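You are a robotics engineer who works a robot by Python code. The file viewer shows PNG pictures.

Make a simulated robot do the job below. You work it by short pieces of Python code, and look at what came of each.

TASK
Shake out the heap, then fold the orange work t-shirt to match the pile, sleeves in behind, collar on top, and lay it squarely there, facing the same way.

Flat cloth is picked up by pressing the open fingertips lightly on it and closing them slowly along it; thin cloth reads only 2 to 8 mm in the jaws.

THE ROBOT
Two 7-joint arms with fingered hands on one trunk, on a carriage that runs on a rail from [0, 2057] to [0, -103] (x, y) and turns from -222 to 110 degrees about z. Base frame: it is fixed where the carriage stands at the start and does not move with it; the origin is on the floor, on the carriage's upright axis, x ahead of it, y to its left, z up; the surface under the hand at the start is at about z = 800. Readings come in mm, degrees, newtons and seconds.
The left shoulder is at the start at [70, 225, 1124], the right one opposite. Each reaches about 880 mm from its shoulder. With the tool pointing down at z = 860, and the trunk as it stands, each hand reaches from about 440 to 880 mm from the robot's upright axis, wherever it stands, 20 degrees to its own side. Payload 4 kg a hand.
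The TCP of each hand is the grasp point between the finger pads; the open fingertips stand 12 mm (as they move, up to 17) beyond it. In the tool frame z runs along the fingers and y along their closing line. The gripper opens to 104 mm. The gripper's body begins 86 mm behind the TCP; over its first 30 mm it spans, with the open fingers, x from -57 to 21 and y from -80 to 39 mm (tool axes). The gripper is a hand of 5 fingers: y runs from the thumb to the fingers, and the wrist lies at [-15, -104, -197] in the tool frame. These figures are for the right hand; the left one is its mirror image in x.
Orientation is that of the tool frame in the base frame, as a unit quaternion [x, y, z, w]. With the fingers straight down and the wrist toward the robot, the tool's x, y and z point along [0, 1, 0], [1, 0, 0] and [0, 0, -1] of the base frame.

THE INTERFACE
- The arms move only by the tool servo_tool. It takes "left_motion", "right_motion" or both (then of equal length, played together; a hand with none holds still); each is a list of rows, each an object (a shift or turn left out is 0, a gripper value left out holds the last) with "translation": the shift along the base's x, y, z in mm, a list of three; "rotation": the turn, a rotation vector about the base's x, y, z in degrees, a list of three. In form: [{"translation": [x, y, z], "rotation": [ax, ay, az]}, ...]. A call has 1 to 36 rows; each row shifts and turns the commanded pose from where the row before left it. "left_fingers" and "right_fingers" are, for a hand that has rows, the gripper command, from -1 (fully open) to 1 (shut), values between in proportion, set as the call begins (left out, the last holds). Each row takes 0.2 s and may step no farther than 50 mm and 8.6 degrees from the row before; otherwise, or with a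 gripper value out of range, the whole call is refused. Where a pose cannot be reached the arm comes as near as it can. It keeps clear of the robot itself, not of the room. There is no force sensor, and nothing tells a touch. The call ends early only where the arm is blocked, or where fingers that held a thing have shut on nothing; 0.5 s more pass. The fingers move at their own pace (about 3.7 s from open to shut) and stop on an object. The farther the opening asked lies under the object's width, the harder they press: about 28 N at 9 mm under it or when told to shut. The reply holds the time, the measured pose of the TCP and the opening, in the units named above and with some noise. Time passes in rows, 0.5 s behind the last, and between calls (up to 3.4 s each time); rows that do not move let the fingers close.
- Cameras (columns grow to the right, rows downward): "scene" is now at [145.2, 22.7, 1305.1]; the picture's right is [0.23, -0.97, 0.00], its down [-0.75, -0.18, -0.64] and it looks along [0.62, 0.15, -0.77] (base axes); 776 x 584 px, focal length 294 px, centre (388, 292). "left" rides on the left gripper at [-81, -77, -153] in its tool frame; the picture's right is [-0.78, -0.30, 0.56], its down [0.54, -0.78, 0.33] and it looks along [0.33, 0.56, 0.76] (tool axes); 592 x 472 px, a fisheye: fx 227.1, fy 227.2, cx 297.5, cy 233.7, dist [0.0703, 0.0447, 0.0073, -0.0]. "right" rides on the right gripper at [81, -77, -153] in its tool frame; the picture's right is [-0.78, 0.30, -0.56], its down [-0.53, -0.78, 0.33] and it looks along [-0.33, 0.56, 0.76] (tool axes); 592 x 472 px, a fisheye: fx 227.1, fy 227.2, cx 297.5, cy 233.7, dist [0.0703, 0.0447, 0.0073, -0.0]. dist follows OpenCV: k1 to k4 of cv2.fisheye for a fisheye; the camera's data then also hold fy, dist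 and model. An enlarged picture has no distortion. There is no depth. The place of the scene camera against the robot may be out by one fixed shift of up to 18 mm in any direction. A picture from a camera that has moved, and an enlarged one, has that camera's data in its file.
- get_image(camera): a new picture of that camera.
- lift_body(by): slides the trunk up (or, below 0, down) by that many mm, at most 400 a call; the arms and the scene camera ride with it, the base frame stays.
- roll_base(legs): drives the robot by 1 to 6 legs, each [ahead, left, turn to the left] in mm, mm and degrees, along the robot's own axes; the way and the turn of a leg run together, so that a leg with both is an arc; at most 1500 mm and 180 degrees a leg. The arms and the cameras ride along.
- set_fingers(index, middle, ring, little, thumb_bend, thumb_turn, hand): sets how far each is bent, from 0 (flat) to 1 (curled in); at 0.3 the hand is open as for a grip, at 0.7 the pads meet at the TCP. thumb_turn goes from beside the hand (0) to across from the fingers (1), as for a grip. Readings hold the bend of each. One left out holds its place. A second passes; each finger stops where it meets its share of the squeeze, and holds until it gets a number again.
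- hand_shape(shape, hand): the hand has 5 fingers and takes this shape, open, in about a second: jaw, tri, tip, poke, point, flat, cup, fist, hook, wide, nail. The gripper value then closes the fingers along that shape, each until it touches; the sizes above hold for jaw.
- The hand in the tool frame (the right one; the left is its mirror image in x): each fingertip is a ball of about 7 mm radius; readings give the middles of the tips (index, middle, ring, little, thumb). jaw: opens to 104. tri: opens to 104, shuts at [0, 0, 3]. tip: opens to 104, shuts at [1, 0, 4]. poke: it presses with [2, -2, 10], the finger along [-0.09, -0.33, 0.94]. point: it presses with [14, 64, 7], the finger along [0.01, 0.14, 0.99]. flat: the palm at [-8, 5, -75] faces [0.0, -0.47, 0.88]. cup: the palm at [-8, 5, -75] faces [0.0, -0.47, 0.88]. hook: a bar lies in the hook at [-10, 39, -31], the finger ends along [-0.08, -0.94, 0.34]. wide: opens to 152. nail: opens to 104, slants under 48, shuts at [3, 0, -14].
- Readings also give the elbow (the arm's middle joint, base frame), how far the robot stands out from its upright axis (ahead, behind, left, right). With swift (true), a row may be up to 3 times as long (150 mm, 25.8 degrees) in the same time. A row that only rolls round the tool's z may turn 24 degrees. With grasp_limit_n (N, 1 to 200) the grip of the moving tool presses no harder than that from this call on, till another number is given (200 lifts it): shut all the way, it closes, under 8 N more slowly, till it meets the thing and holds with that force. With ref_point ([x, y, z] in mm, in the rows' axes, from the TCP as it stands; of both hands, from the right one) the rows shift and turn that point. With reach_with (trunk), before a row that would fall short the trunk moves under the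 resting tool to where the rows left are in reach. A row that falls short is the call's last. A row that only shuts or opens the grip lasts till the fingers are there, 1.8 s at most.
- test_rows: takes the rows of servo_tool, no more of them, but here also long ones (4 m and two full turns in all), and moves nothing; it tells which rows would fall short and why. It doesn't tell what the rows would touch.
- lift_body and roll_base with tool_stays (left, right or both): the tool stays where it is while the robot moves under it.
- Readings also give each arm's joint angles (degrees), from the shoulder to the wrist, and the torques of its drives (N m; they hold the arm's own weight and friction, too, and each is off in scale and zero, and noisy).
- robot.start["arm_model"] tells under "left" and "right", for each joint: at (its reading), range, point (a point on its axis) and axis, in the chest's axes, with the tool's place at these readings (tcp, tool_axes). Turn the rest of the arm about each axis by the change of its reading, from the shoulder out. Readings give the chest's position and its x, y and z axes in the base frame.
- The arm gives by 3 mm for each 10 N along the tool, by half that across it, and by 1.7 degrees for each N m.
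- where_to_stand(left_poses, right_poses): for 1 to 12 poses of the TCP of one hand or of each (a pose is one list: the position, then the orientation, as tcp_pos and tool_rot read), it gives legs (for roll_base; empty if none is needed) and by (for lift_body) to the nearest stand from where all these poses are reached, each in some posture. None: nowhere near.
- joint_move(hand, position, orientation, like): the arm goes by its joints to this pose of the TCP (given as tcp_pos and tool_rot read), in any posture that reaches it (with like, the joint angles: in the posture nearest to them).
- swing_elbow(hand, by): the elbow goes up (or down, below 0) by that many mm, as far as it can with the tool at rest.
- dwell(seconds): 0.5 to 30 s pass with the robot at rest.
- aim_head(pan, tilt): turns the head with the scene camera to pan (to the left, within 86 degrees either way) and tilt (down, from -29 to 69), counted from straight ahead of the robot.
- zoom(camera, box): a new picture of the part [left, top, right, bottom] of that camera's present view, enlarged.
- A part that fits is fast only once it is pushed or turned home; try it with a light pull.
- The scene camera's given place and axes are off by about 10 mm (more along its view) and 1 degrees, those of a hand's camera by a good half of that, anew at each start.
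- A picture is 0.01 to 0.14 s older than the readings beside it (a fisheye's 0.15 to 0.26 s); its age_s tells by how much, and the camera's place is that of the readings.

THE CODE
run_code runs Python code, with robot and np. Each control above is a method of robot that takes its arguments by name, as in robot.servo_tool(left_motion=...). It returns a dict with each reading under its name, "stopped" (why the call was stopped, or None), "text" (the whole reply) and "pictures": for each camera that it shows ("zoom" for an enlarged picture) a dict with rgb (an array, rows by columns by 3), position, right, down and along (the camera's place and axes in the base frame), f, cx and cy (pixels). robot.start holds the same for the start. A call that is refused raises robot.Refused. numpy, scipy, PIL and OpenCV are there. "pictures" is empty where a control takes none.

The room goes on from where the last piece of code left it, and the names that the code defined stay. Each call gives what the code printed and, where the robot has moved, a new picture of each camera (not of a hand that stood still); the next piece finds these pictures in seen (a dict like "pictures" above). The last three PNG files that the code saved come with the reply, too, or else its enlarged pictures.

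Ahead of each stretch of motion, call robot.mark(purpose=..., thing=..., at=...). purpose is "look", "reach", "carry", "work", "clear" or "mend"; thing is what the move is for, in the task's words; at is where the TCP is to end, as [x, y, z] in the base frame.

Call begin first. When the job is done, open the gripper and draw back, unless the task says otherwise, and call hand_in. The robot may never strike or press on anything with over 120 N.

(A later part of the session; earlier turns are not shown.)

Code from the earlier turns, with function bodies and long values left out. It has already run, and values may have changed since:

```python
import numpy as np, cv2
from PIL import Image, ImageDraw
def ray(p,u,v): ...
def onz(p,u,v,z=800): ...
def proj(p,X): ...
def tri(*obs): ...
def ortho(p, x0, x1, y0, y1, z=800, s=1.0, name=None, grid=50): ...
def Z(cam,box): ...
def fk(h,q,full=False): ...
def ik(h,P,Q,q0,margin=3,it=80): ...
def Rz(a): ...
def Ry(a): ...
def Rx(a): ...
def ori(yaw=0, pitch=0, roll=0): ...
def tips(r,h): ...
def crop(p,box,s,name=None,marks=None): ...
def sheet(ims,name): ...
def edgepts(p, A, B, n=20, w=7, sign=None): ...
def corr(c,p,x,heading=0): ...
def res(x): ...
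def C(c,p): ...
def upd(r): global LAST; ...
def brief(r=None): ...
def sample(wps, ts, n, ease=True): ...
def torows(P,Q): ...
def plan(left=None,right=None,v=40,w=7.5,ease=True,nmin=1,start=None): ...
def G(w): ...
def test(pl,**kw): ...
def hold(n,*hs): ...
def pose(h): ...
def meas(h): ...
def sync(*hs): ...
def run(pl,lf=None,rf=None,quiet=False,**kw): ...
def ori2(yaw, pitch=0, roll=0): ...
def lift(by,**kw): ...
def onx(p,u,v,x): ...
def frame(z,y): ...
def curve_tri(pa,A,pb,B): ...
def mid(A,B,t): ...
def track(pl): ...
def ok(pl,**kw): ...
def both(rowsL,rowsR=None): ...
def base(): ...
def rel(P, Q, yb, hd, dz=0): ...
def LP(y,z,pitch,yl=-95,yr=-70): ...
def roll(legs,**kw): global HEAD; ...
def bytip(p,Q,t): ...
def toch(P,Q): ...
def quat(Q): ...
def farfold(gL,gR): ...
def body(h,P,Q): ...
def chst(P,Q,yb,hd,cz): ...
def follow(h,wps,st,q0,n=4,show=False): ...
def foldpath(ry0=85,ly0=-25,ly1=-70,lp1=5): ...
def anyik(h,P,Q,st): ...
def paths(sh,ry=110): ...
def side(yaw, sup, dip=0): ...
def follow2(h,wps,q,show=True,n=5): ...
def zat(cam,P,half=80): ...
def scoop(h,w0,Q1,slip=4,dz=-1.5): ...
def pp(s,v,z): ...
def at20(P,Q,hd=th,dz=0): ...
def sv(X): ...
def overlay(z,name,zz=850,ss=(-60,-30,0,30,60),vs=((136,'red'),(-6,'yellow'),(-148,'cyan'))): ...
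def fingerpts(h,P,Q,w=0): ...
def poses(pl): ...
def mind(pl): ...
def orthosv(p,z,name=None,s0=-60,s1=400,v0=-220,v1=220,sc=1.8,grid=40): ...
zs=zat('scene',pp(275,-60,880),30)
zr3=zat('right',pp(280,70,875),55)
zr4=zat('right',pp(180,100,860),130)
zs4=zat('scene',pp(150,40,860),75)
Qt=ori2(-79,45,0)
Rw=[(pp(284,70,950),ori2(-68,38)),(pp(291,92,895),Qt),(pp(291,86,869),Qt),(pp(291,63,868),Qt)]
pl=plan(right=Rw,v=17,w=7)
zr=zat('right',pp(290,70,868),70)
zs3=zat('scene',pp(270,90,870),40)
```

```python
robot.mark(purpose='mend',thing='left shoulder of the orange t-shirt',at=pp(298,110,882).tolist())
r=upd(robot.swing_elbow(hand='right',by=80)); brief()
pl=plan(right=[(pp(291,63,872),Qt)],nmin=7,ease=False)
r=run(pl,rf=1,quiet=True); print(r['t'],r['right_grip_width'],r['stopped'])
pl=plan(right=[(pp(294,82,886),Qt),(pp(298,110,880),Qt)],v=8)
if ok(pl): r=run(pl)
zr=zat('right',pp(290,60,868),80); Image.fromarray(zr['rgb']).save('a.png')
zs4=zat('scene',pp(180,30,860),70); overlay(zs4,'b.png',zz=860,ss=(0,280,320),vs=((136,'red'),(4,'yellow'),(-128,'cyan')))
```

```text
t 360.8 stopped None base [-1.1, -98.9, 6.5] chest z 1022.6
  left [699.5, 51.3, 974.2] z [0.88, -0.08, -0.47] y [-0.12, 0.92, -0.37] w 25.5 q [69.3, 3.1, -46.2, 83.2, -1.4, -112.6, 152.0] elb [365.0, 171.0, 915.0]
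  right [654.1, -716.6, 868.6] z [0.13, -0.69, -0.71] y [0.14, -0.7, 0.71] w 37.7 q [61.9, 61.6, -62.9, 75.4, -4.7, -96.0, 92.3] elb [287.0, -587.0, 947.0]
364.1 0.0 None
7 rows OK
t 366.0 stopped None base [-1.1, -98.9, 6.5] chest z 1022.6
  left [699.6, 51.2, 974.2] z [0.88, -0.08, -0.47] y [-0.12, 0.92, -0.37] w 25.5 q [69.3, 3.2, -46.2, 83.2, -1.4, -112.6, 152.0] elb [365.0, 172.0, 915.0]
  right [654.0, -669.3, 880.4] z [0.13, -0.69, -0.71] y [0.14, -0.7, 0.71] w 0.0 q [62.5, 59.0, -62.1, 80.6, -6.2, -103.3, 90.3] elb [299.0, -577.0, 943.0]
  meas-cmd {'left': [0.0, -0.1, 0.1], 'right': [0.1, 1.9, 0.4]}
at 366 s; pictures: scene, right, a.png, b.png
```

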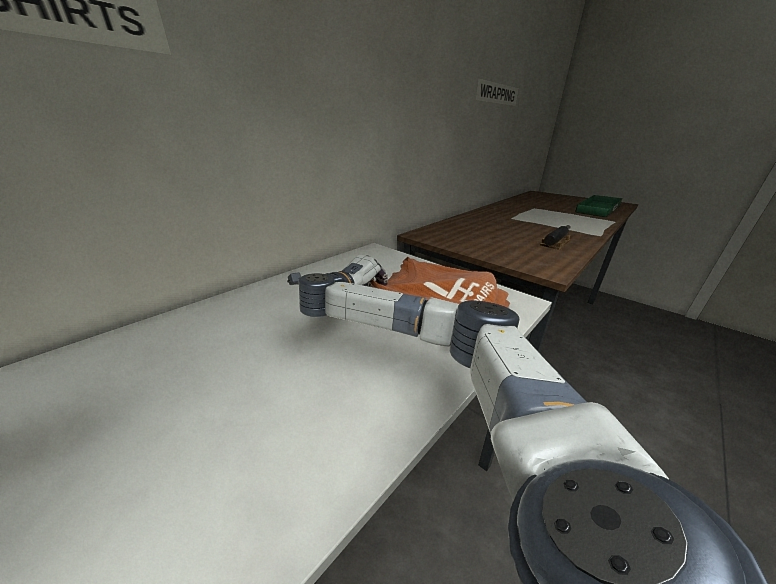

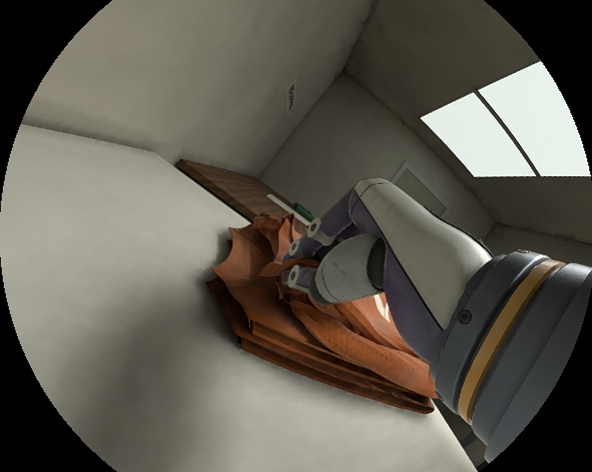

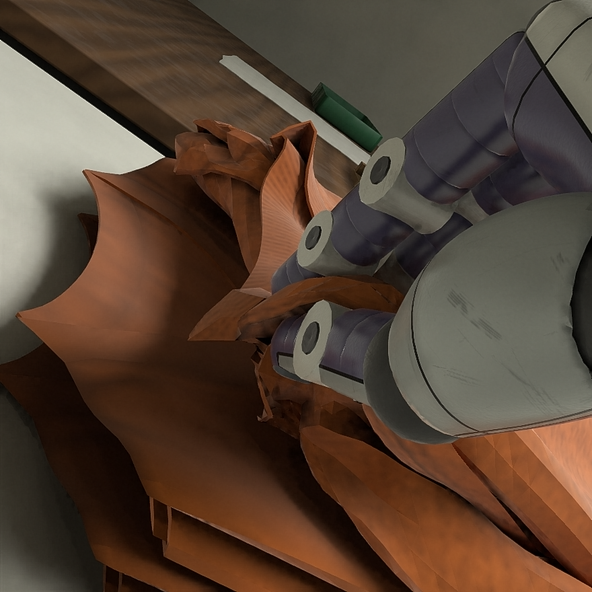

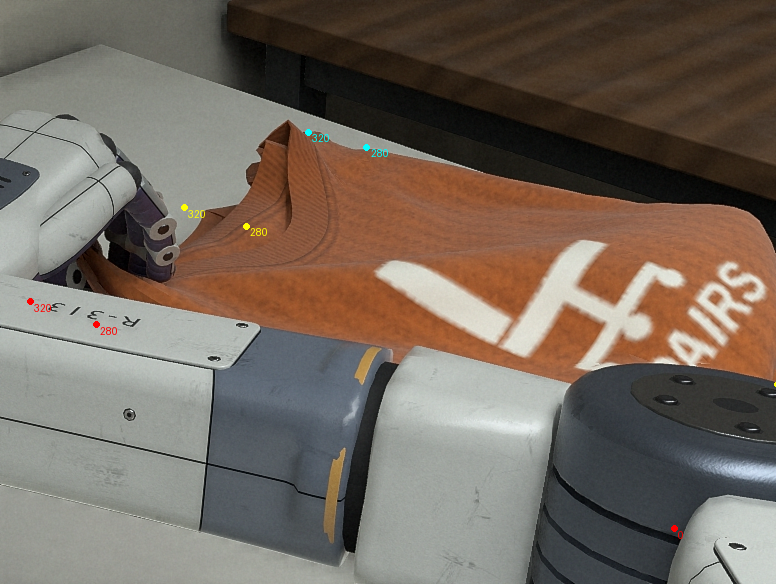

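```python
Pend=pp(150,150,1030)
robot.mark(purpose='clear',thing='orange t-shirt on the pile',at=Pend.tolist())
P1=pp(298,111,876)
p1=plan(right=[(P1,Qt)],nmin=5,ease=False)
p2=plan(right=[(pp(299,138,882),ori2(-76,45)),(pp(290,165,925),ori2(-68,38)),(Pend,ori2(-52,14))],v=20,start={'right':(P1,Qt)})
if ok({'right_motion':p1['right_motion']+p2['right_motion']}):
    r=run(p1,rf=G(28),quiet=True); print(r['t'],r['right_grip_width'])
    r=run(p2)
zr=zat('right',pp(160,0,860),130); Image.fromarray(zr['rgb']).save('a.png'); orthosv(zr,865,'c.png'); print(sv(zr['position']))
zs4=zat('scene',pp(160,10,860),80); overlay(zs4,'b.png',zz=860,ss=(0,280,320),vs=((136,'red'),(4,'yellow'),(-128,'cyan')))
```

```text
18 rows OK
368.1 29.2
t 371.2 stopped None base [-1.1, -98.9, 6.5] chest z 1021.9
  left [699.7, 51.5, 974.0] z [0.88, -0.08, -0.47] y [-0.12, 0.92, -0.37] w 25.5 q [69.4, 3.1, -46.2, 83.2, -1.4, -112.7, 152.0] elb [365.0, 172.0, 915.0]
  right [501.3, -652.4, 1031.1] z [0.15, -0.19, -0.97] y [0.6, -0.76, 0.24] w 29.2 q [73.9, 91.3, -42.2, 108.8, 50.7, -100.5, 60.2] elb [143.0, -653.0, 1035.0]
  meas-cmd {'left': [0.1, 0.2, -0.1], 'right': [-0.3, 1.6, 1.1]}
(162, 286, 1156)
at 371 s; pictures: scene, right, a.png, c.png, b.png
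```

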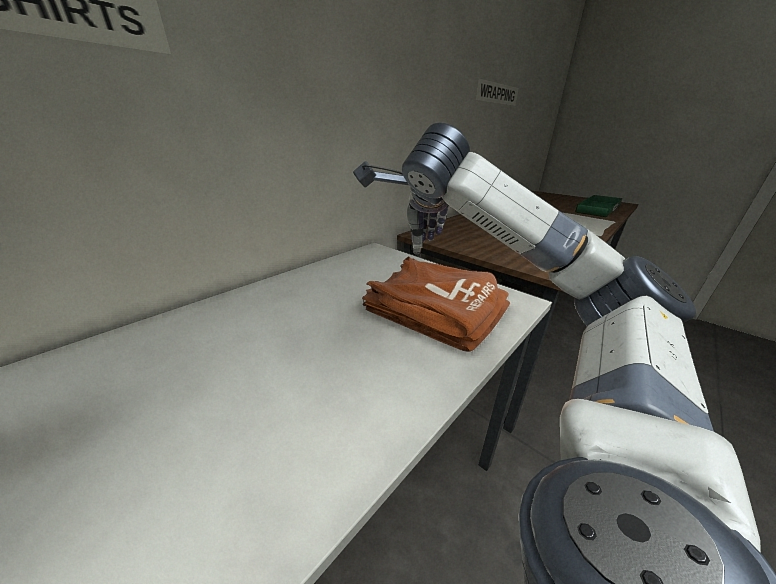

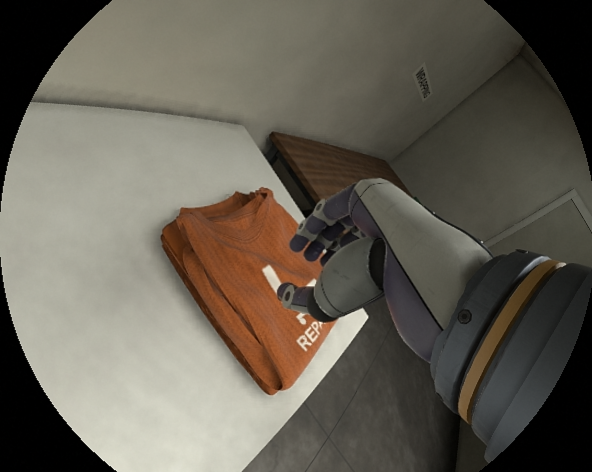

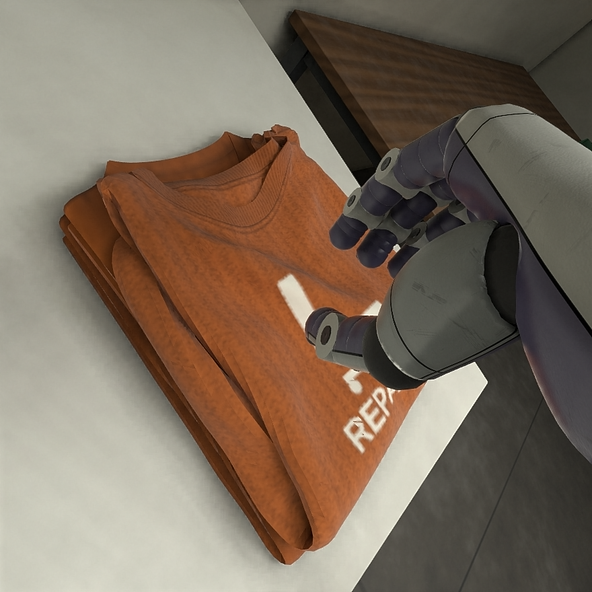

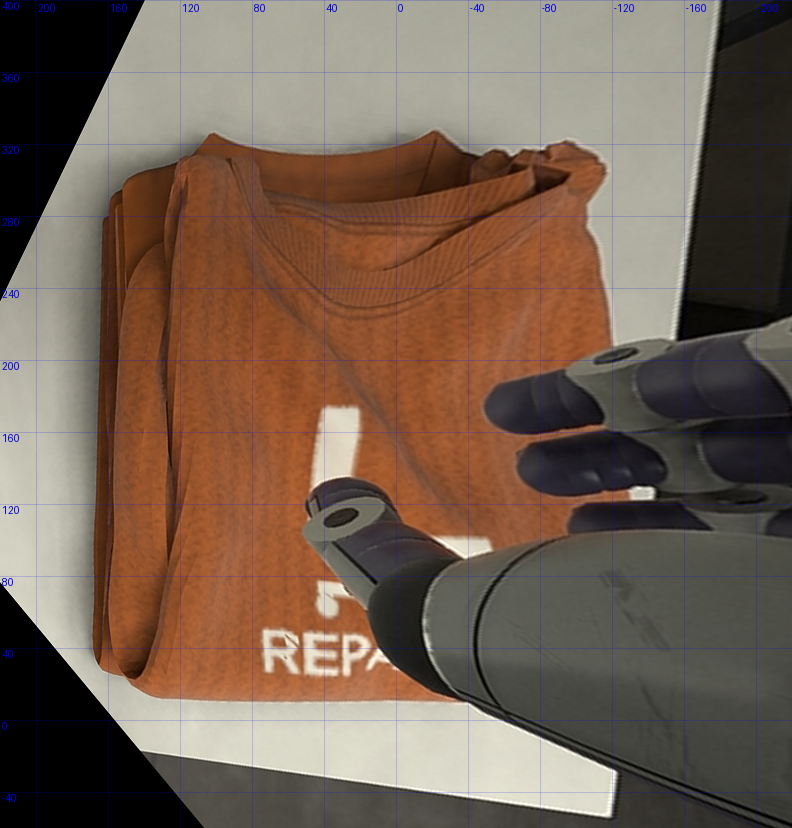

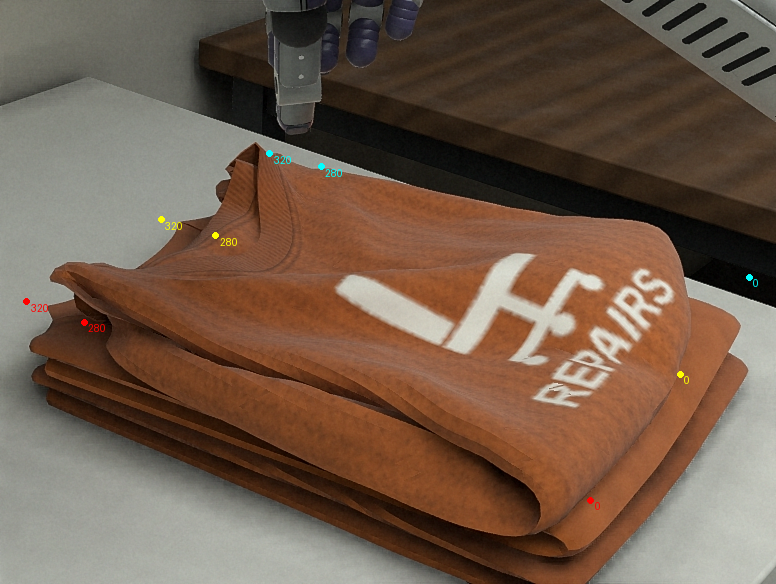

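```python
zsn=zat('scene',pp(40,-60,860),45); Image.fromarray(zsn['rgb']).save('a.png')
zrn=zat('right',pp(30,-20,860),75); Image.fromarray(zrn['rgb']).save('b.png')
zrc=zat('right',pp(290,0,865),65); Image.fromarray(zrc['rgb']).save('c.png')
for k,a,b in(('R of REPAIRS bottom',(359,453),(579,404)),('R top',(343,431),(531,398)),('blade tip r',(291,274),(352,275)),('collar tip R',(280,137),(259,144)),('shoulder L',(100,183),(52,276)),('fold hole L',(311,546),(537,531)),('pile collar R',(226,131),(186,221))):
    X,e=tri((zr,*a),(zs4,*b)); print(k,sv(X),e)
for z in(845,860,875,890):
    print(z,[sv(onz(zs4,*uv,z))[:2] for uv in((545,532),(610,460),(670,380),(689,310),(683,260),(660,228),(600,217),(500,207),(400,183),(300,162))])
print('pile top shirt',[sv(onz(zs4,*uv,828))[:2] for uv in((580,552),(660,450),(739,322),(725,307),(30,345))],'bottom',[sv(onz(zs4,*uv,810))[:2] for uv in((747,368),(640,520))])
```

```text
R of REPAIRS bottom (29, 76, 868) [1.1, 1.1]
R top (51, 77, 865) [1.3, 1.3]
blade tip r (173, 34, 878) [0.6, 0.6]
collar tip R (286, -46, 900) [3.8, 3.8]
shoulder L (306, 126, 876) [2.4, 2.4]
fold hole L (16, 140, 842) [5.2, 5.2]
pile collar R (351, -69, 823) [1.5, 1.5]
845 [(14, 150), (9, 77), (8, -13), (23, -97), (45, -160), (71, -198), (108, -192), (167, -169), (239, -166), (313, -159)]
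860 [(8, 170), (4, 100), (3, 13), (17, -68), (38, -128), (63, -165), (99, -159), (156, -137), (225, -134), (296, -127)]
875 [(3, 190), (-2, 123), (-3, 39), (11, -38), (31, -96), (55, -131), (90, -126), (144, -104), (210, -102), (279, -95)]
890 [(-3, 210), (-7, 146), (-8, 66), (5, -9), (25, -64), (47, -98), (80, -92), (133, -72), (196, -70), (262, -63)]
pile top shirt [(1, 132), (-3, 28), (1, -133), (13, -147), (324, 130)] bottom [(-12, -115), (-8, 67)]
at 371 s; pictures: a.png, b.png, c.png
```

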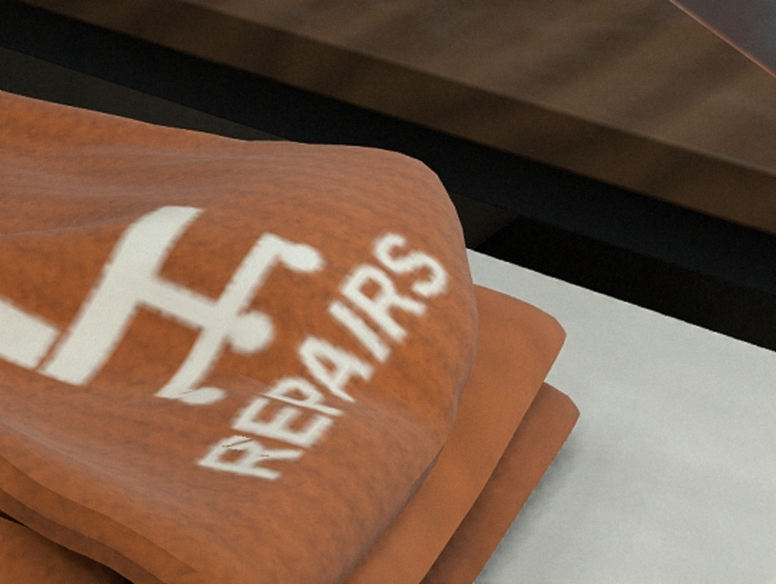

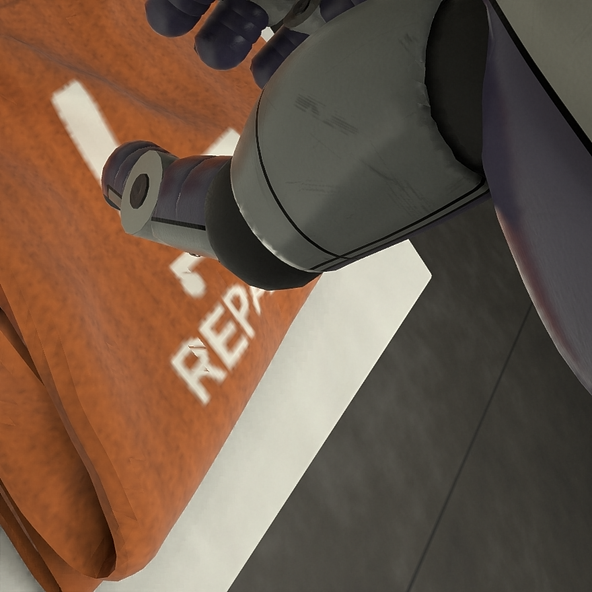

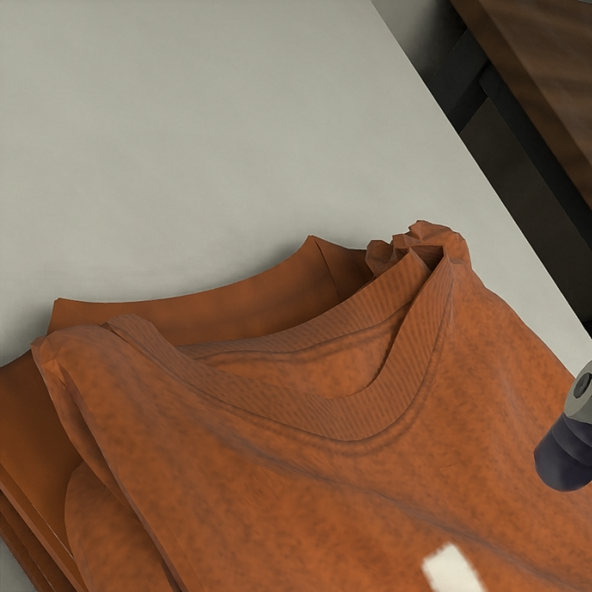

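```python
robot.mark(purpose='work',thing='smooth the folded t-shirt flat on the pile',at=pp(250,-30,820).tolist())
r=upd(robot.hand_shape(shape='flat',hand='right')); brief()
T=np.array(r['right_fingertips']); print(T)
n=np.array([0,-0.47,0.883]); print('along normal',T@n,'palm',np.array([-8,5,-75])@n)
```

```text
t 372.1 stopped None base [-1.1, -98.9, 6.5] chest z 1021.9
  left [699.6, 51.3, 974.1] z [0.88, -0.08, -0.47] y [-0.12, 0.92, -0.37] w 25.5 q [69.4, 3.1, -46.2, 83.2, -1.4, -112.7, 152.0] elb [365.0, 171.0, 915.0]
  right [501.4, -652.3, 1030.8] z [0.15, -0.19, -0.97] y [0.6, -0.76, 0.24] w 95.8 q [74.0, 91.1, -42.1, 108.7, 50.7, -100.8, 60.2] elb [144.0, -653.0, 1034.0]
[[ 11.2  94.1 -22.2]
 [-10.  101.  -14.2]
 [-33.5  93.9 -20.1]
 [-54.   69.9 -29.8]
 [ 46.2  54.2 -47.6]]
along normal [-63.8 -60.  -61.9 -59.2 -67.5] palm -68.575
at 372 s; pictures: scene, right
```

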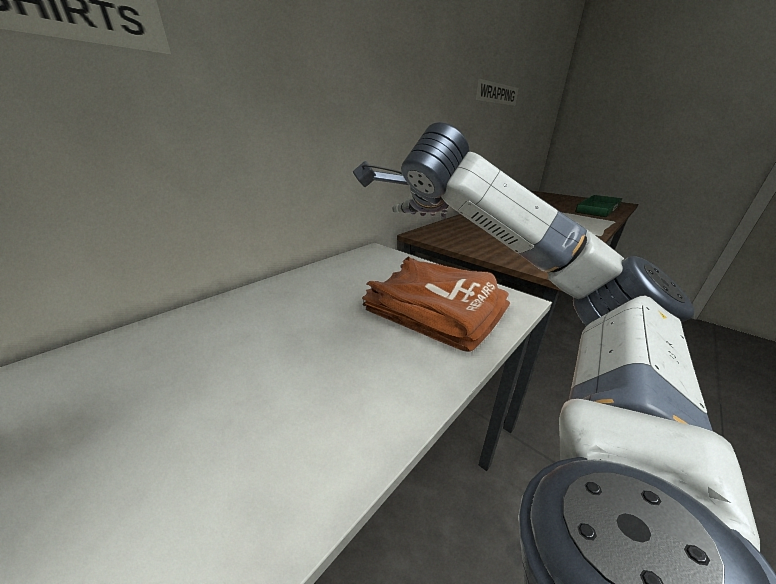

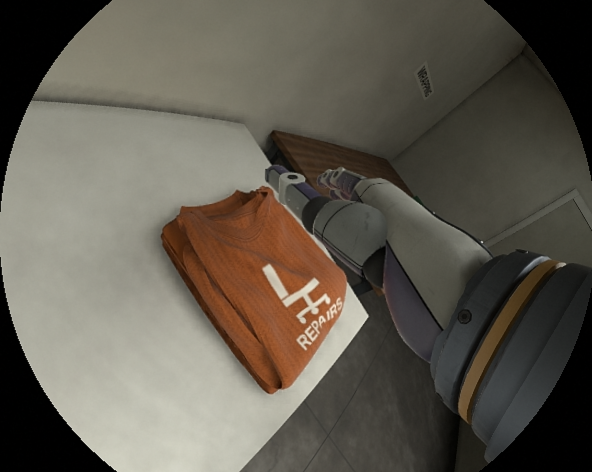

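```python
zr=zat('right',pp(160,0,860),125); orthosv(zr,865,'c.png')
zrn=zat('right',pp(50,-60,860),45); Image.fromarray(zrn['rgb']).save('b.png')
zsn=zat('scene',pp(40,-60,860),45); Image.fromarray(zsn['rgb']).save('a.png')
```

```text
at 372 s; pictures: c.png, b.png, a.png
```

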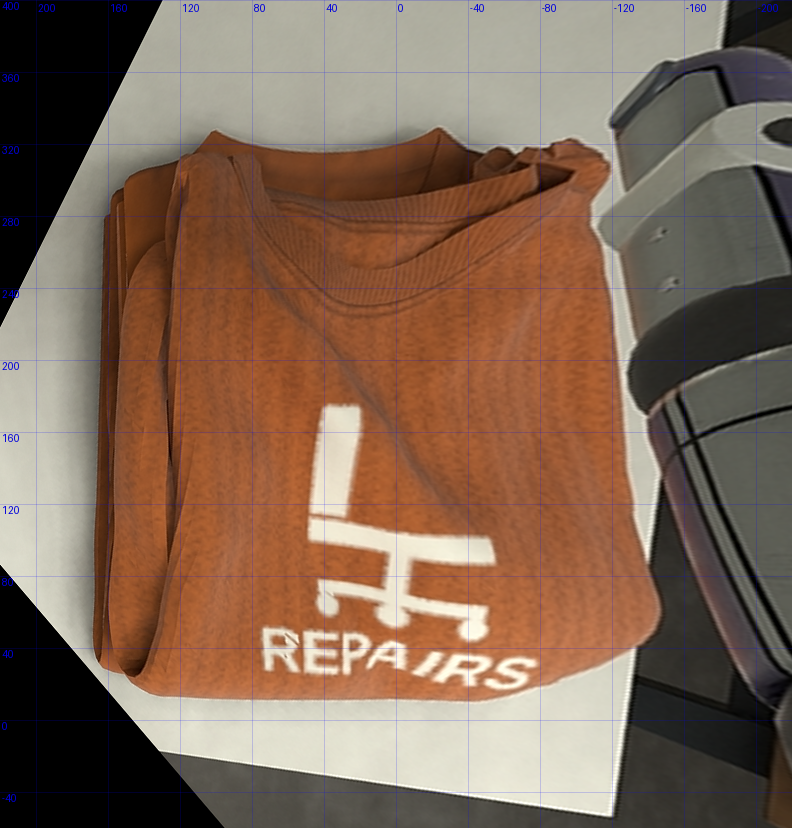

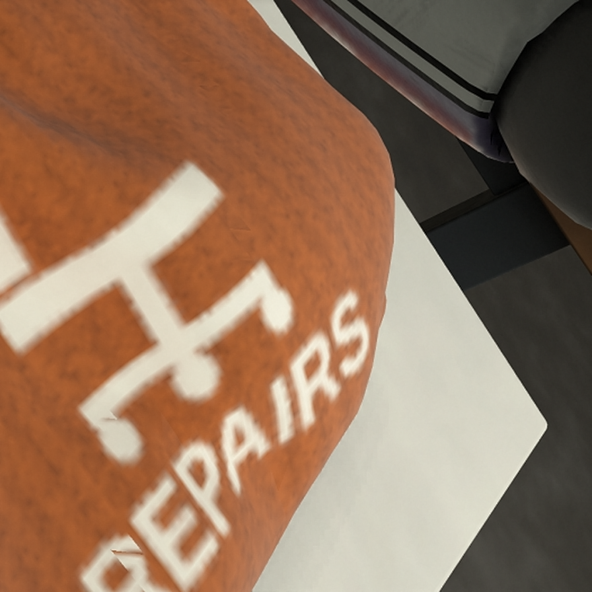

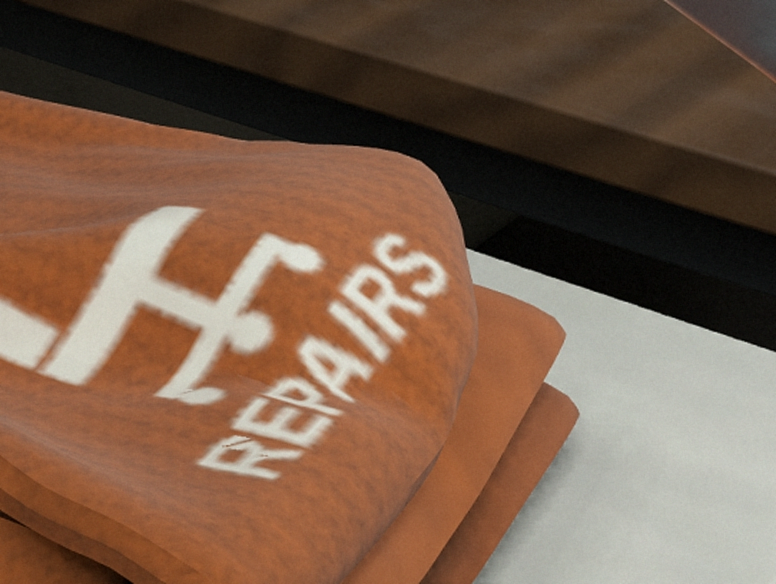

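```python
for k,a,b in(('ball r',(277,310),(305,259)),('ball m',(196,377),(252,331)),('seat r top',(192,161),(170,208)),('seat r low',(222,192),(201,210)),('S top',(352,293),(398,236)),('S bottom',(367,350),(445,280)),('ball l',(122,442),(207,397))):
    X,e=tri((zrn,*a),(zsn,*b)); print(k,sv(X),e)
pad=np.array([-10,92,-19.])+7*np.array([0,-0.47,0.883])   # pad under the middle fingertip
def padat(s,v,z,Q): return (pp(s,v,z)-Q@pad,Q)
Qa=ori2(-8,17,0); Qb=ori2(-8,21,0); Qc=ori2(-55,24,0)
Ra=[padat(232,-40,935,ori2(-22,17)),padat(262,-50,897,Qa),padat(296,-56,878,Qa),padat(322,-60,866,Qb),padat(324,-60,857,Qb)]
Rb=[padat(322,-60,905,Qb),padat(180,-95,945,ori2(-32,24)),padat(72,-122,915,Qc),padat(66,-122,851,Qc)]
def flatpts(P,Q): return {k:sv(P+Q@np.array(v)) for k,v in dict(index=T[0],mid=T[1],little=T[3],thumb=T[4],palm=[-8,5,-75],heel=[-8,-35,-96],wrist=[-15,-104,-197],cam=[81,-77,-153]).items()}
print(flatpts(*Ra[-1])); print(flatpts(*Rb[-1]))
ok(plan(right=Ra+Rb,v=25))
```

```text
ball r (58, -20, 885) [0.1, 0.1]
ball m (61, 11, 873) [0.2, 0.2]
seat r top (105, -31, 884) [0.1, 0.1]
seat r low (94, -27, 888) [0.5, 0.5]
S top (41, -55, 883) [0.1, 0.1]
S bottom (23, -53, 875) [0.8, 0.8]
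ball l (63, 37, 863) [0.5, 0.5]
{'index': (332, -40, 868), 'mid': (335, -63, 863), 'little': (289, -95, 866), 'thumb': (297, 7, 877), 'palm': (228, -29, 885), 'heel': (185, -16, 890), 'wrist': (87, 6, 960), 'cam': (154, 86, 928)}
{'index': (85, -114, 862), 'mid': (71, -132, 857), 'little': (16, -120, 859), 'thumb': (96, -56, 869), 'palm': (23, -30, 874), 'heel': (3, 11, 877), 'wrist': (-50, 101, 941), 'cam': (55, 105, 912)}
32 rows OK
at 372 s; pictures: scene
```

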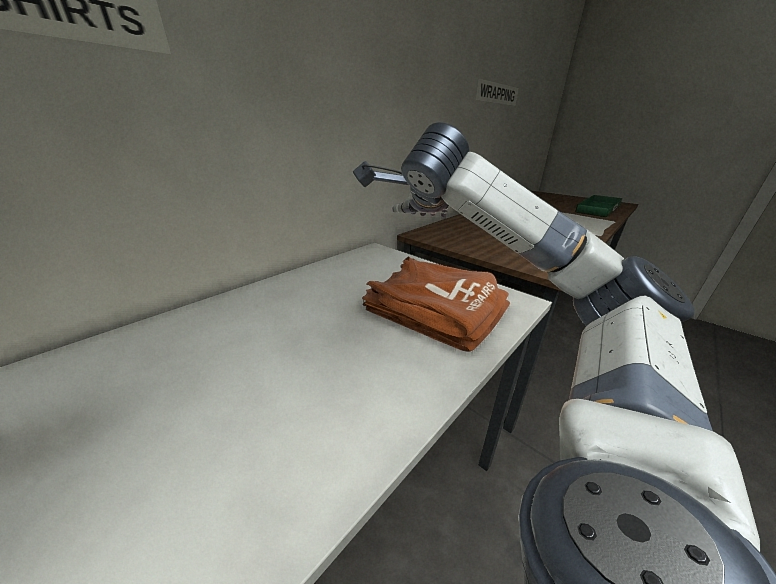

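```python
robot.mark(purpose='work',thing='smooth the collar of the folded t-shirt',at=Ra[-1][0].tolist())
p1=plan(right=Ra[:2],v=30); 
p2=plan(right=Ra[2:],v=9,start={'right':Ra[1]})
pl=plan(right=Ra,v=18)
if ok(pl):
    r=run(pl)
    if not r['stopped']:
        Qc=ori2(-55,26,2)
        pl=plan(right=[padat(323,-60,890,Qb),padat(230,-85,940,ori2(-28,24)),padat(98,-124,935,Qc)],v=28)
        robot.mark(purpose='work',thing='smooth the fold of the t-shirt',at=padat(92,-124,856,Qc)[0].tolist())
        if ok(pl): r=run(pl)
zr=zat('right',pp(290,-30,865),70); Image.fromarray(zr['rgb']).save('a.png')
zs4=zat('scene',pp(240,-10,860),60); Image.fromarray(zs4['rgb']).save('b.png')
```

```text
19 rows OK
t 376.5 stopped None base [-1.1, -98.9, 6.5] chest z 1021.9
  left [699.7, 51.3, 974.1] z [0.88, -0.08, -0.47] y [-0.12, 0.92, -0.37] w 25.5 q [69.4, 3.1, -46.2, 83.2, -1.4, -112.7, 152.0] elb [365.0, 171.0, 915.0]
  right [629.5, -812.8, 813.7] z [0.35, -0.05, -0.93] y [0.92, -0.13, 0.36] w 0.0 q [66.4, 83.6, -74.8, 51.0, 126.7, -29.7, -40.2] elb [187.0, -644.0, 1004.0]
  meas-cmd {'left': [0.1, 0.0, 0.0], 'right': [0.2, 1.7, 0.5]}
10 rows OK
t 379.0 stopped None base [-1.1, -98.9, 6.5] chest z 1022.7
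  left [699.6, 51.4, 974.1] z [0.88, -0.08, -0.47] y [-0.12, 0.92, -0.37] w 25.5 q [69.3, 3.2, -46.2, 83.2, -1.4, -112.6, 152.0] elb [365.0, 172.0, 915.0]
  right [457.7, -863.6, 885.9] z [0.29, -0.34, -0.9] y [0.51, -0.74, 0.44] w 0.0 q [78.6, 111.9, -84.7, 94.5, 36.7, -45.3, 71.9] elb [26.0, -649.0, 1046.0]
  meas-cmd {'left': [0.0, 0.1, 0.0], 'right': [0.1, 2.3, 1.0]}
at 379 s; pictures: scene, right, a.png, b.png
```

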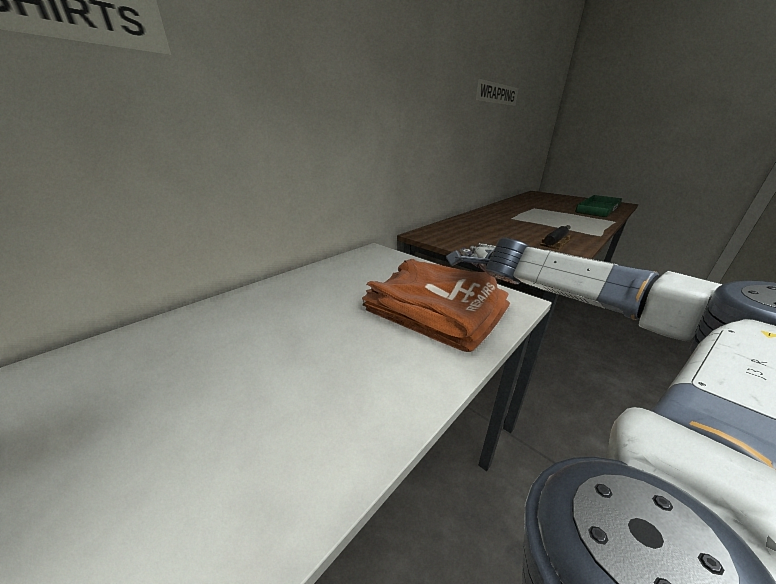

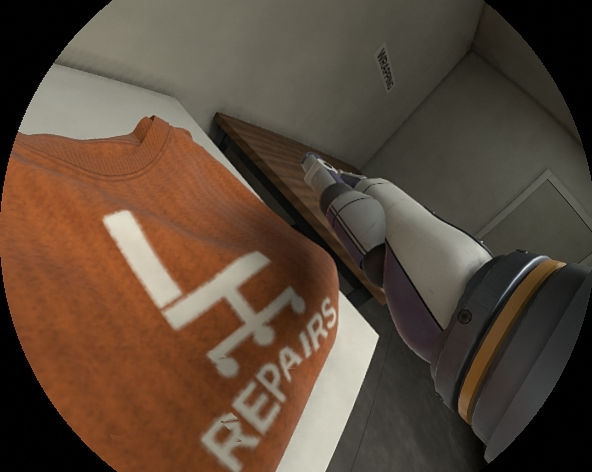

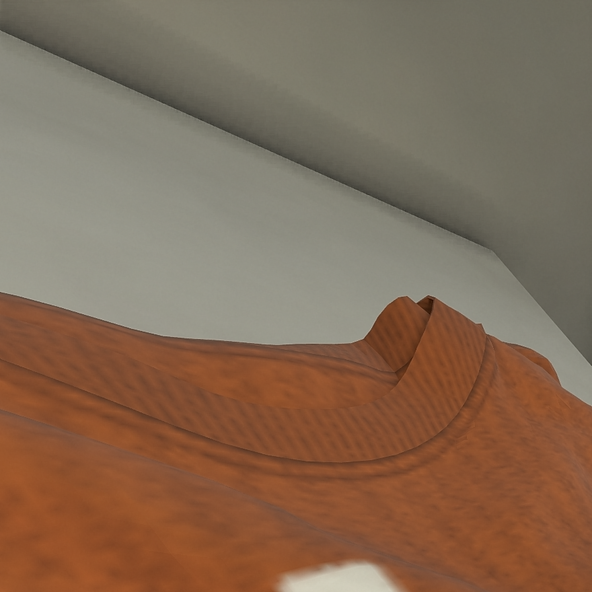

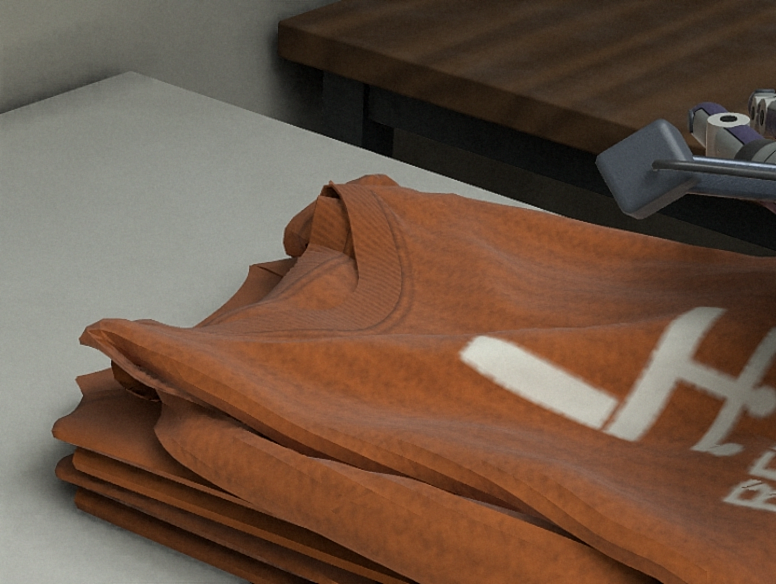

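```python
print(flatpts(*padat(90,-124,853,Qc)))
pl=plan(right=[padat(95,-124,895,Qc),padat(90,-124,853,Qc)],v=13)
if ok(pl):
    r=run(pl)
    if not r['stopped']:
        Pend=pp(140,150,1040)
        robot.mark(purpose='clear',thing='orange t-shirt on the pile',at=Pend.tolist())
        pl=plan(right=[padat(91,-124,915,Qc),(Pend,ori2(-50,14))],v=28)
        if ok(pl): r=run(pl)
zr=zat('right',pp(160,0,860),125); orthosv(zr,865,'c.png'); Image.fromarray(zr['rgb']).save('a.png')
zs4=zat('scene',pp(160,10,860),80); Image.fromarray(zs4['rgb']).save('b.png')
```

```text
{'index': (109, -115, 864), 'mid': (95, -133, 860), 'little': (40, -123, 859), 'thumb': (118, -57, 871), 'palm': (44, -32, 872), 'heel': (24, 8, 874), 'wrist': (-33, 98, 934), 'cam': (73, 104, 909)}
7 rows OK
t 381.0 stopped None base [-1.1, -98.9, 6.5] chest z 1022.7
  left [699.5, 51.5, 974.1] z [0.88, -0.08, -0.47] y [-0.12, 0.92, -0.37] w 25.5 q [69.3, 3.2, -46.2, 83.2, -1.4, -112.6, 152.0] elb [365.0, 172.0, 915.0]
  right [450.0, -864.6, 804.0] z [0.28, -0.34, -0.9] y [0.52, -0.73, 0.44] w 0.0 q [79.5, 110.2, -99.0, 93.1, 22.3, -38.9, 89.6] elb [35.0, -651.0, 1038.0]
  meas-cmd {'left': [-0.1, 0.2, 0.0], 'right': [0.3, 2.5, 1.1]}
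14 rows OK
t 384.5 stopped None base [-1.1, -98.9, 6.5] chest z 1024.3
  left [699.6, 51.3, 974.2] z [0.88, -0.08, -0.47] y [-0.12, 0.92, -0.37] w 25.5 q [69.1, 3.2, -46.3, 83.3, -1.5, -112.5, 152.1] elb [365.0, 172.0, 916.0]
  right [491.2, -653.9, 1040.8] z [0.16, -0.19, -0.97] y [0.62, -0.74, 0.24] w 0.0 q [80.6, 93.1, -47.3, 109.7, 52.6, -99.7, 57.9] elb [132.0, -655.0, 1038.0]
  meas-cmd {'left': [0.0, 0.0, 0.1], 'right': [-0.5, 1.7, 0.8]}
at 385 s; pictures: scene, right, c.png, a.png, b.png
```

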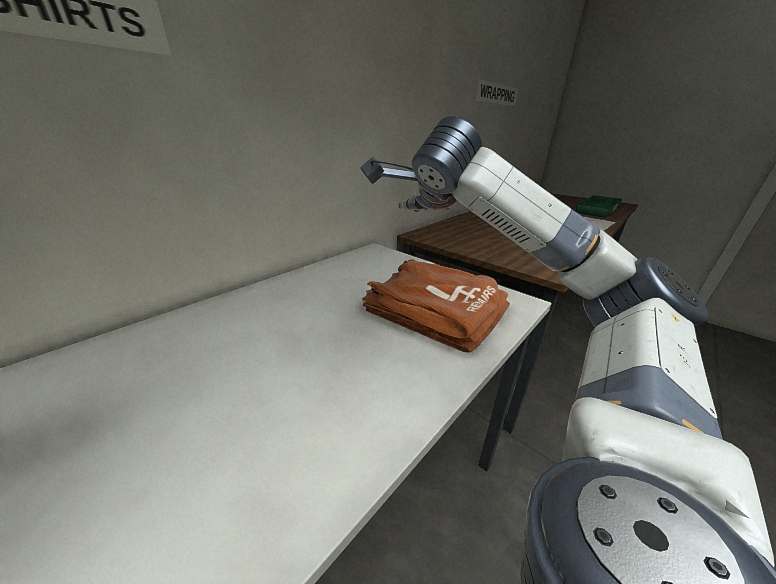

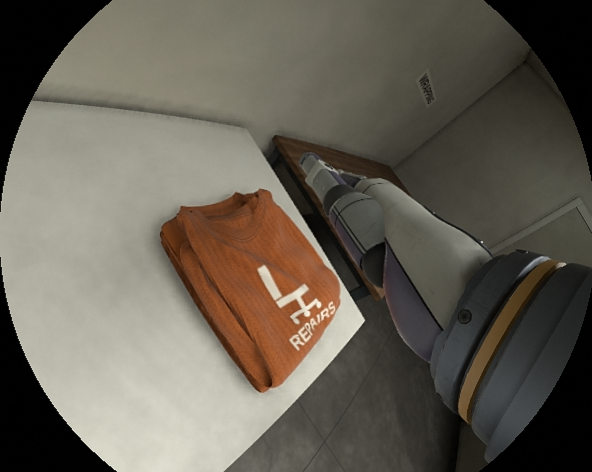

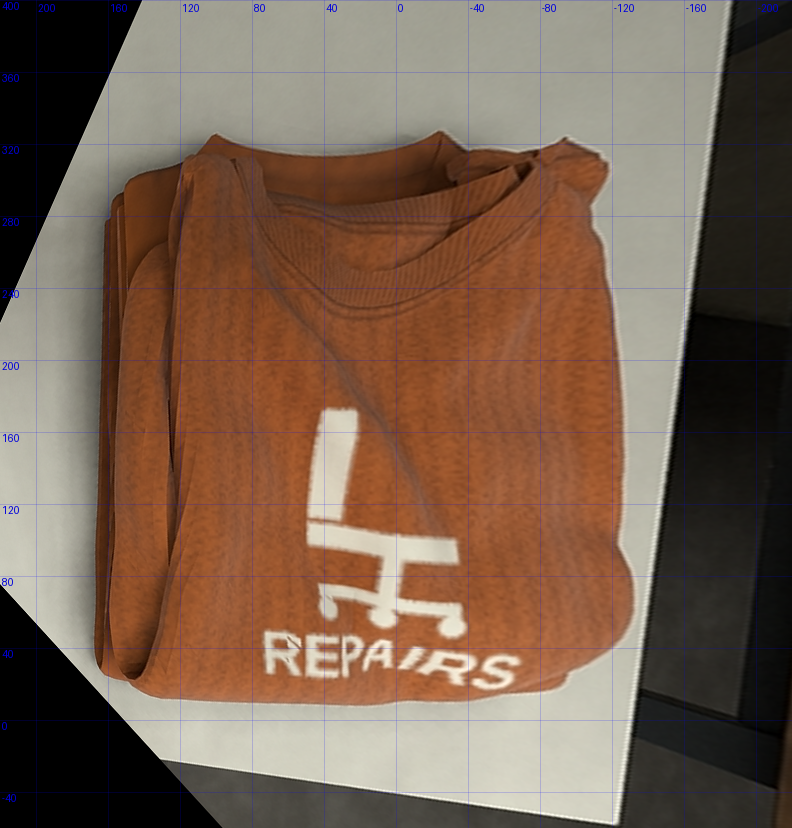

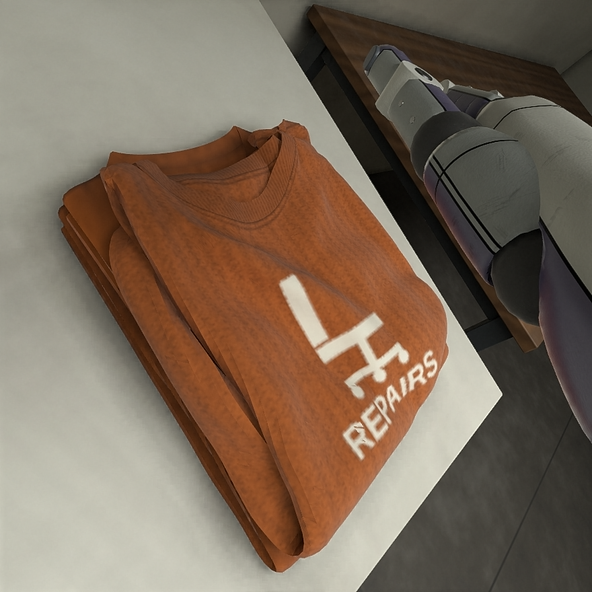

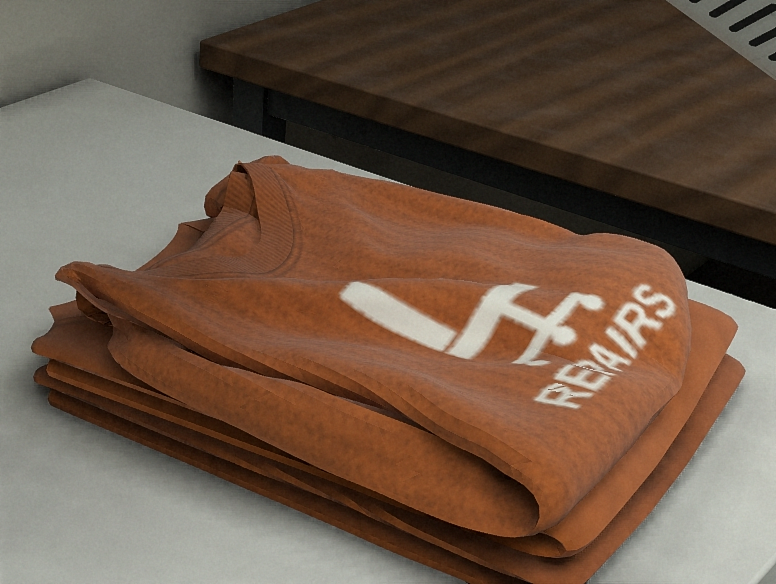

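```python
for k,a,b in(('collar tip R',(279,134),(241,163)),('shoulder L',(102,174),(57,275)),('seat r',(375,312),(518,285)),('ball r',(403,357),(592,302)),('blade tip',(291,274),(355,282)),('R bottom',(359,459),(579,406)),('pile collar R',(235,126),(181,224)),('pile collar L',(110,152),(49,308))):
    X,e=tri((zr,*a),(zs4,*b)); print(k,sv(X),e)
Pend=np.array([450,-480,1050.])
robot.mark(purpose='clear',thing='orange t-shirt on the pile',at=Pend.tolist())
pl=plan(right=[(Pend,ori2(-35,16))],v=22,nmin=10)
pl['left_motion']=[{'translation':[0,0,0],'rotation':[0,0,0]}]*len(pl['right_motion'])
if ok(pl): r=run(pl,lf=-1,rf=-1)
zs4=zat('scene',pp(160,10,860),80); Image.fromarray(zs4['rgb']).save('b.png')
```

```text
collar tip R (294, -45, 889) [0.4, 0.4]
shoulder L (304, 126, 878) [2.4, 2.4]
seat r (101, -31, 867) [0.8, 0.8]
ball r (55, -18, 876) [0.3, 0.3]
blade tip (172, 31, 873) [0.3, 0.3]
R bottom (28, 74, 867) [0.5, 0.5]
pile collar R (354, -71, 820) [1.0, 1.0]
pile collar L (354, 74, 819) [1.3, 1.3]
10 rows OK
t 387.7 stopped None base [-1.1, -98.9, 6.5] chest z 1022.6
  left [699.6, 53.0, 974.1] z [0.88, -0.08, -0.47] y [-0.12, 0.92, -0.37] w 102.5 q [69.4, 3.5, -46.4, 83.3, -1.0, -112.6, 152.2] elb [365.0, 174.0, 916.0]
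  right [449.7, -478.0, 1050.6] z [0.22, -0.16, -0.96] y [0.79, -0.55, 0.27] w 0.0 q [99.6, 82.9, -55.7, 132.7, 63.7, -115.5, 70.9] elb [188.0, -643.0, 1043.0]
  meas-cmd {'left': [0.0, 1.7, 0.0], 'right': [-0.3, 2.0, 0.6]}
at 388 s; pictures: scene, right, left, b.png
```

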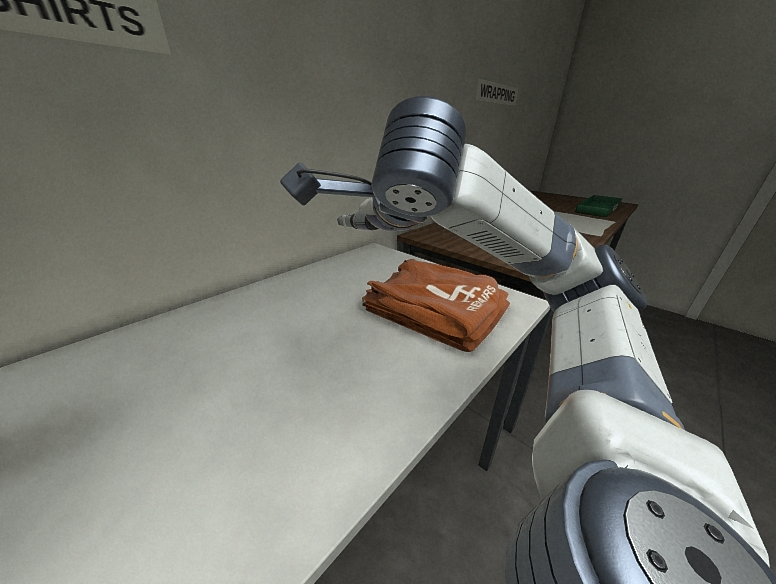

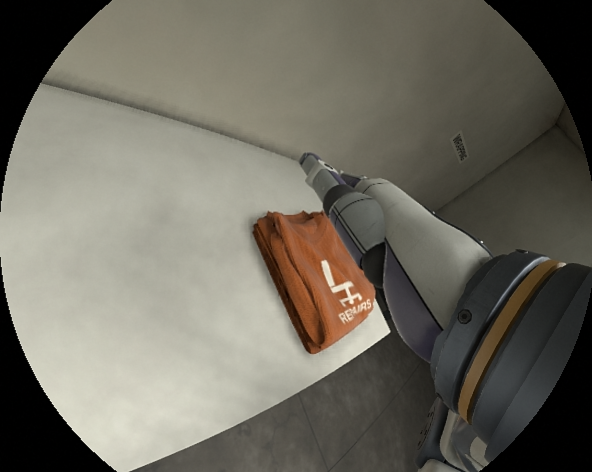

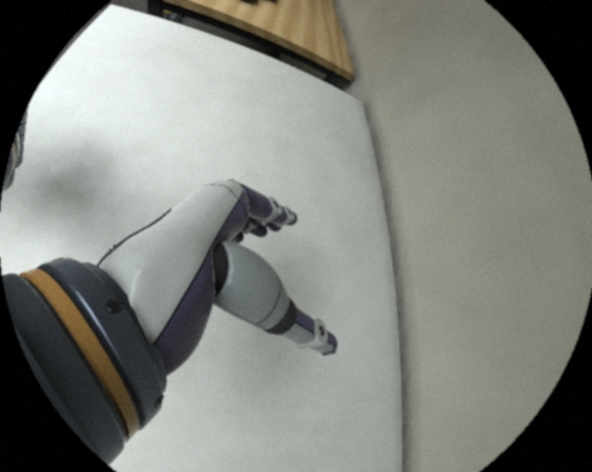

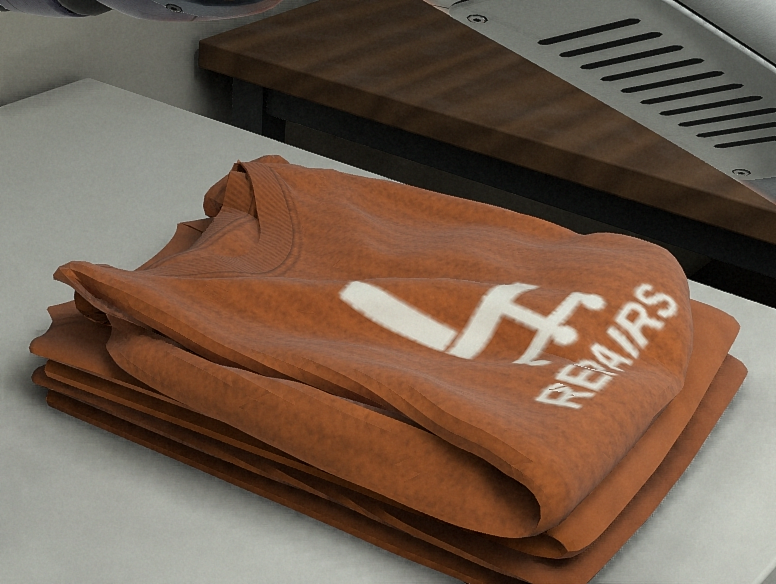

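```python
r=upd(robot.hand_shape(shape='jaw',hand='right')); brief()
zs4=zat('scene',pp(160,10,860),80); Image.fromarray(zs4['rgb']).save('b.png')
```

```text
t 388.6 stopped None base [-1.1, -98.9, 6.5] chest z 1022.6
  left [699.6, 52.9, 974.1] z [0.88, -0.08, -0.47] y [-0.12, 0.92, -0.37] w 102.5 q [69.4, 3.5, -46.4, 83.3, -1.0, -112.6, 152.2] elb [365.0, 173.0, 916.0]
  right [449.6, -478.0, 1050.5] z [0.22, -0.16, -0.96] y [0.79, -0.55, 0.27] w 99.2 q [99.6, 82.9, -55.7, 132.7, 63.7, -115.5, 70.9] elb [188.0, -643.0, 1043.0]
at 389 s; pictures: scene, right, b.png
```

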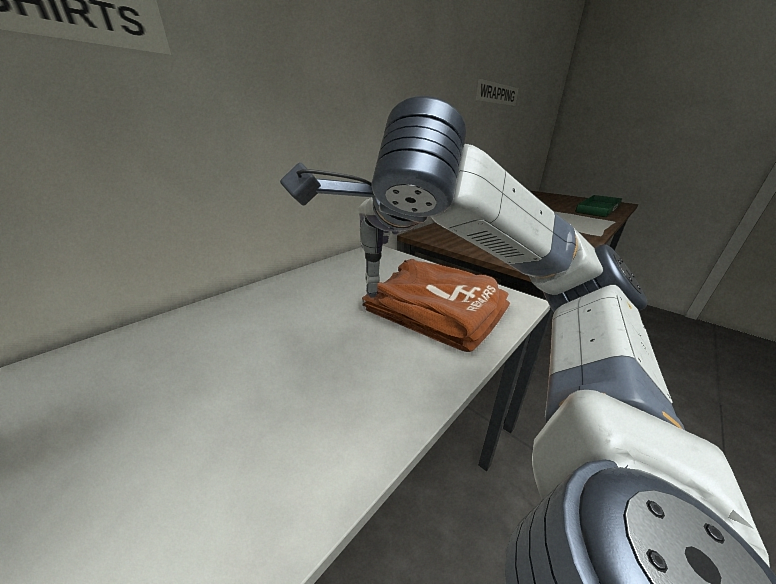

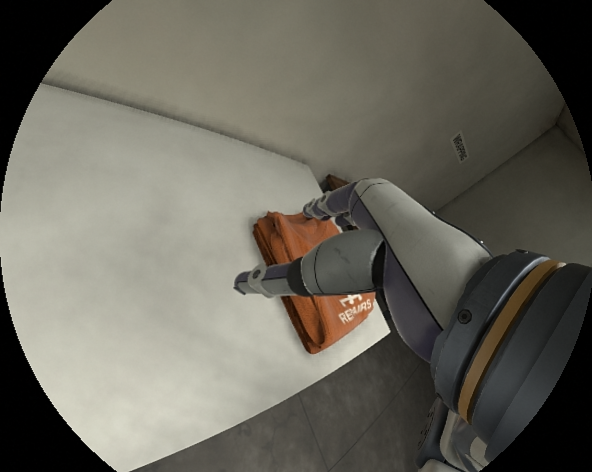

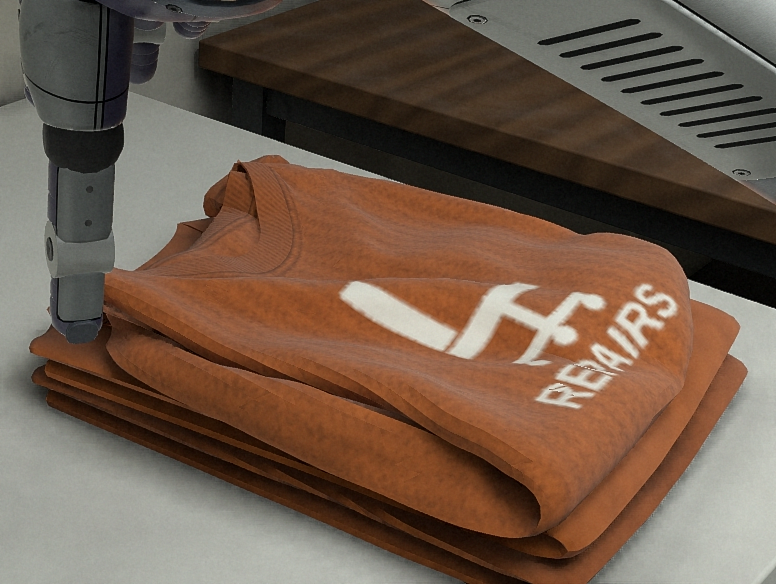

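Request:
hand_in()

```text
Handed in.
```

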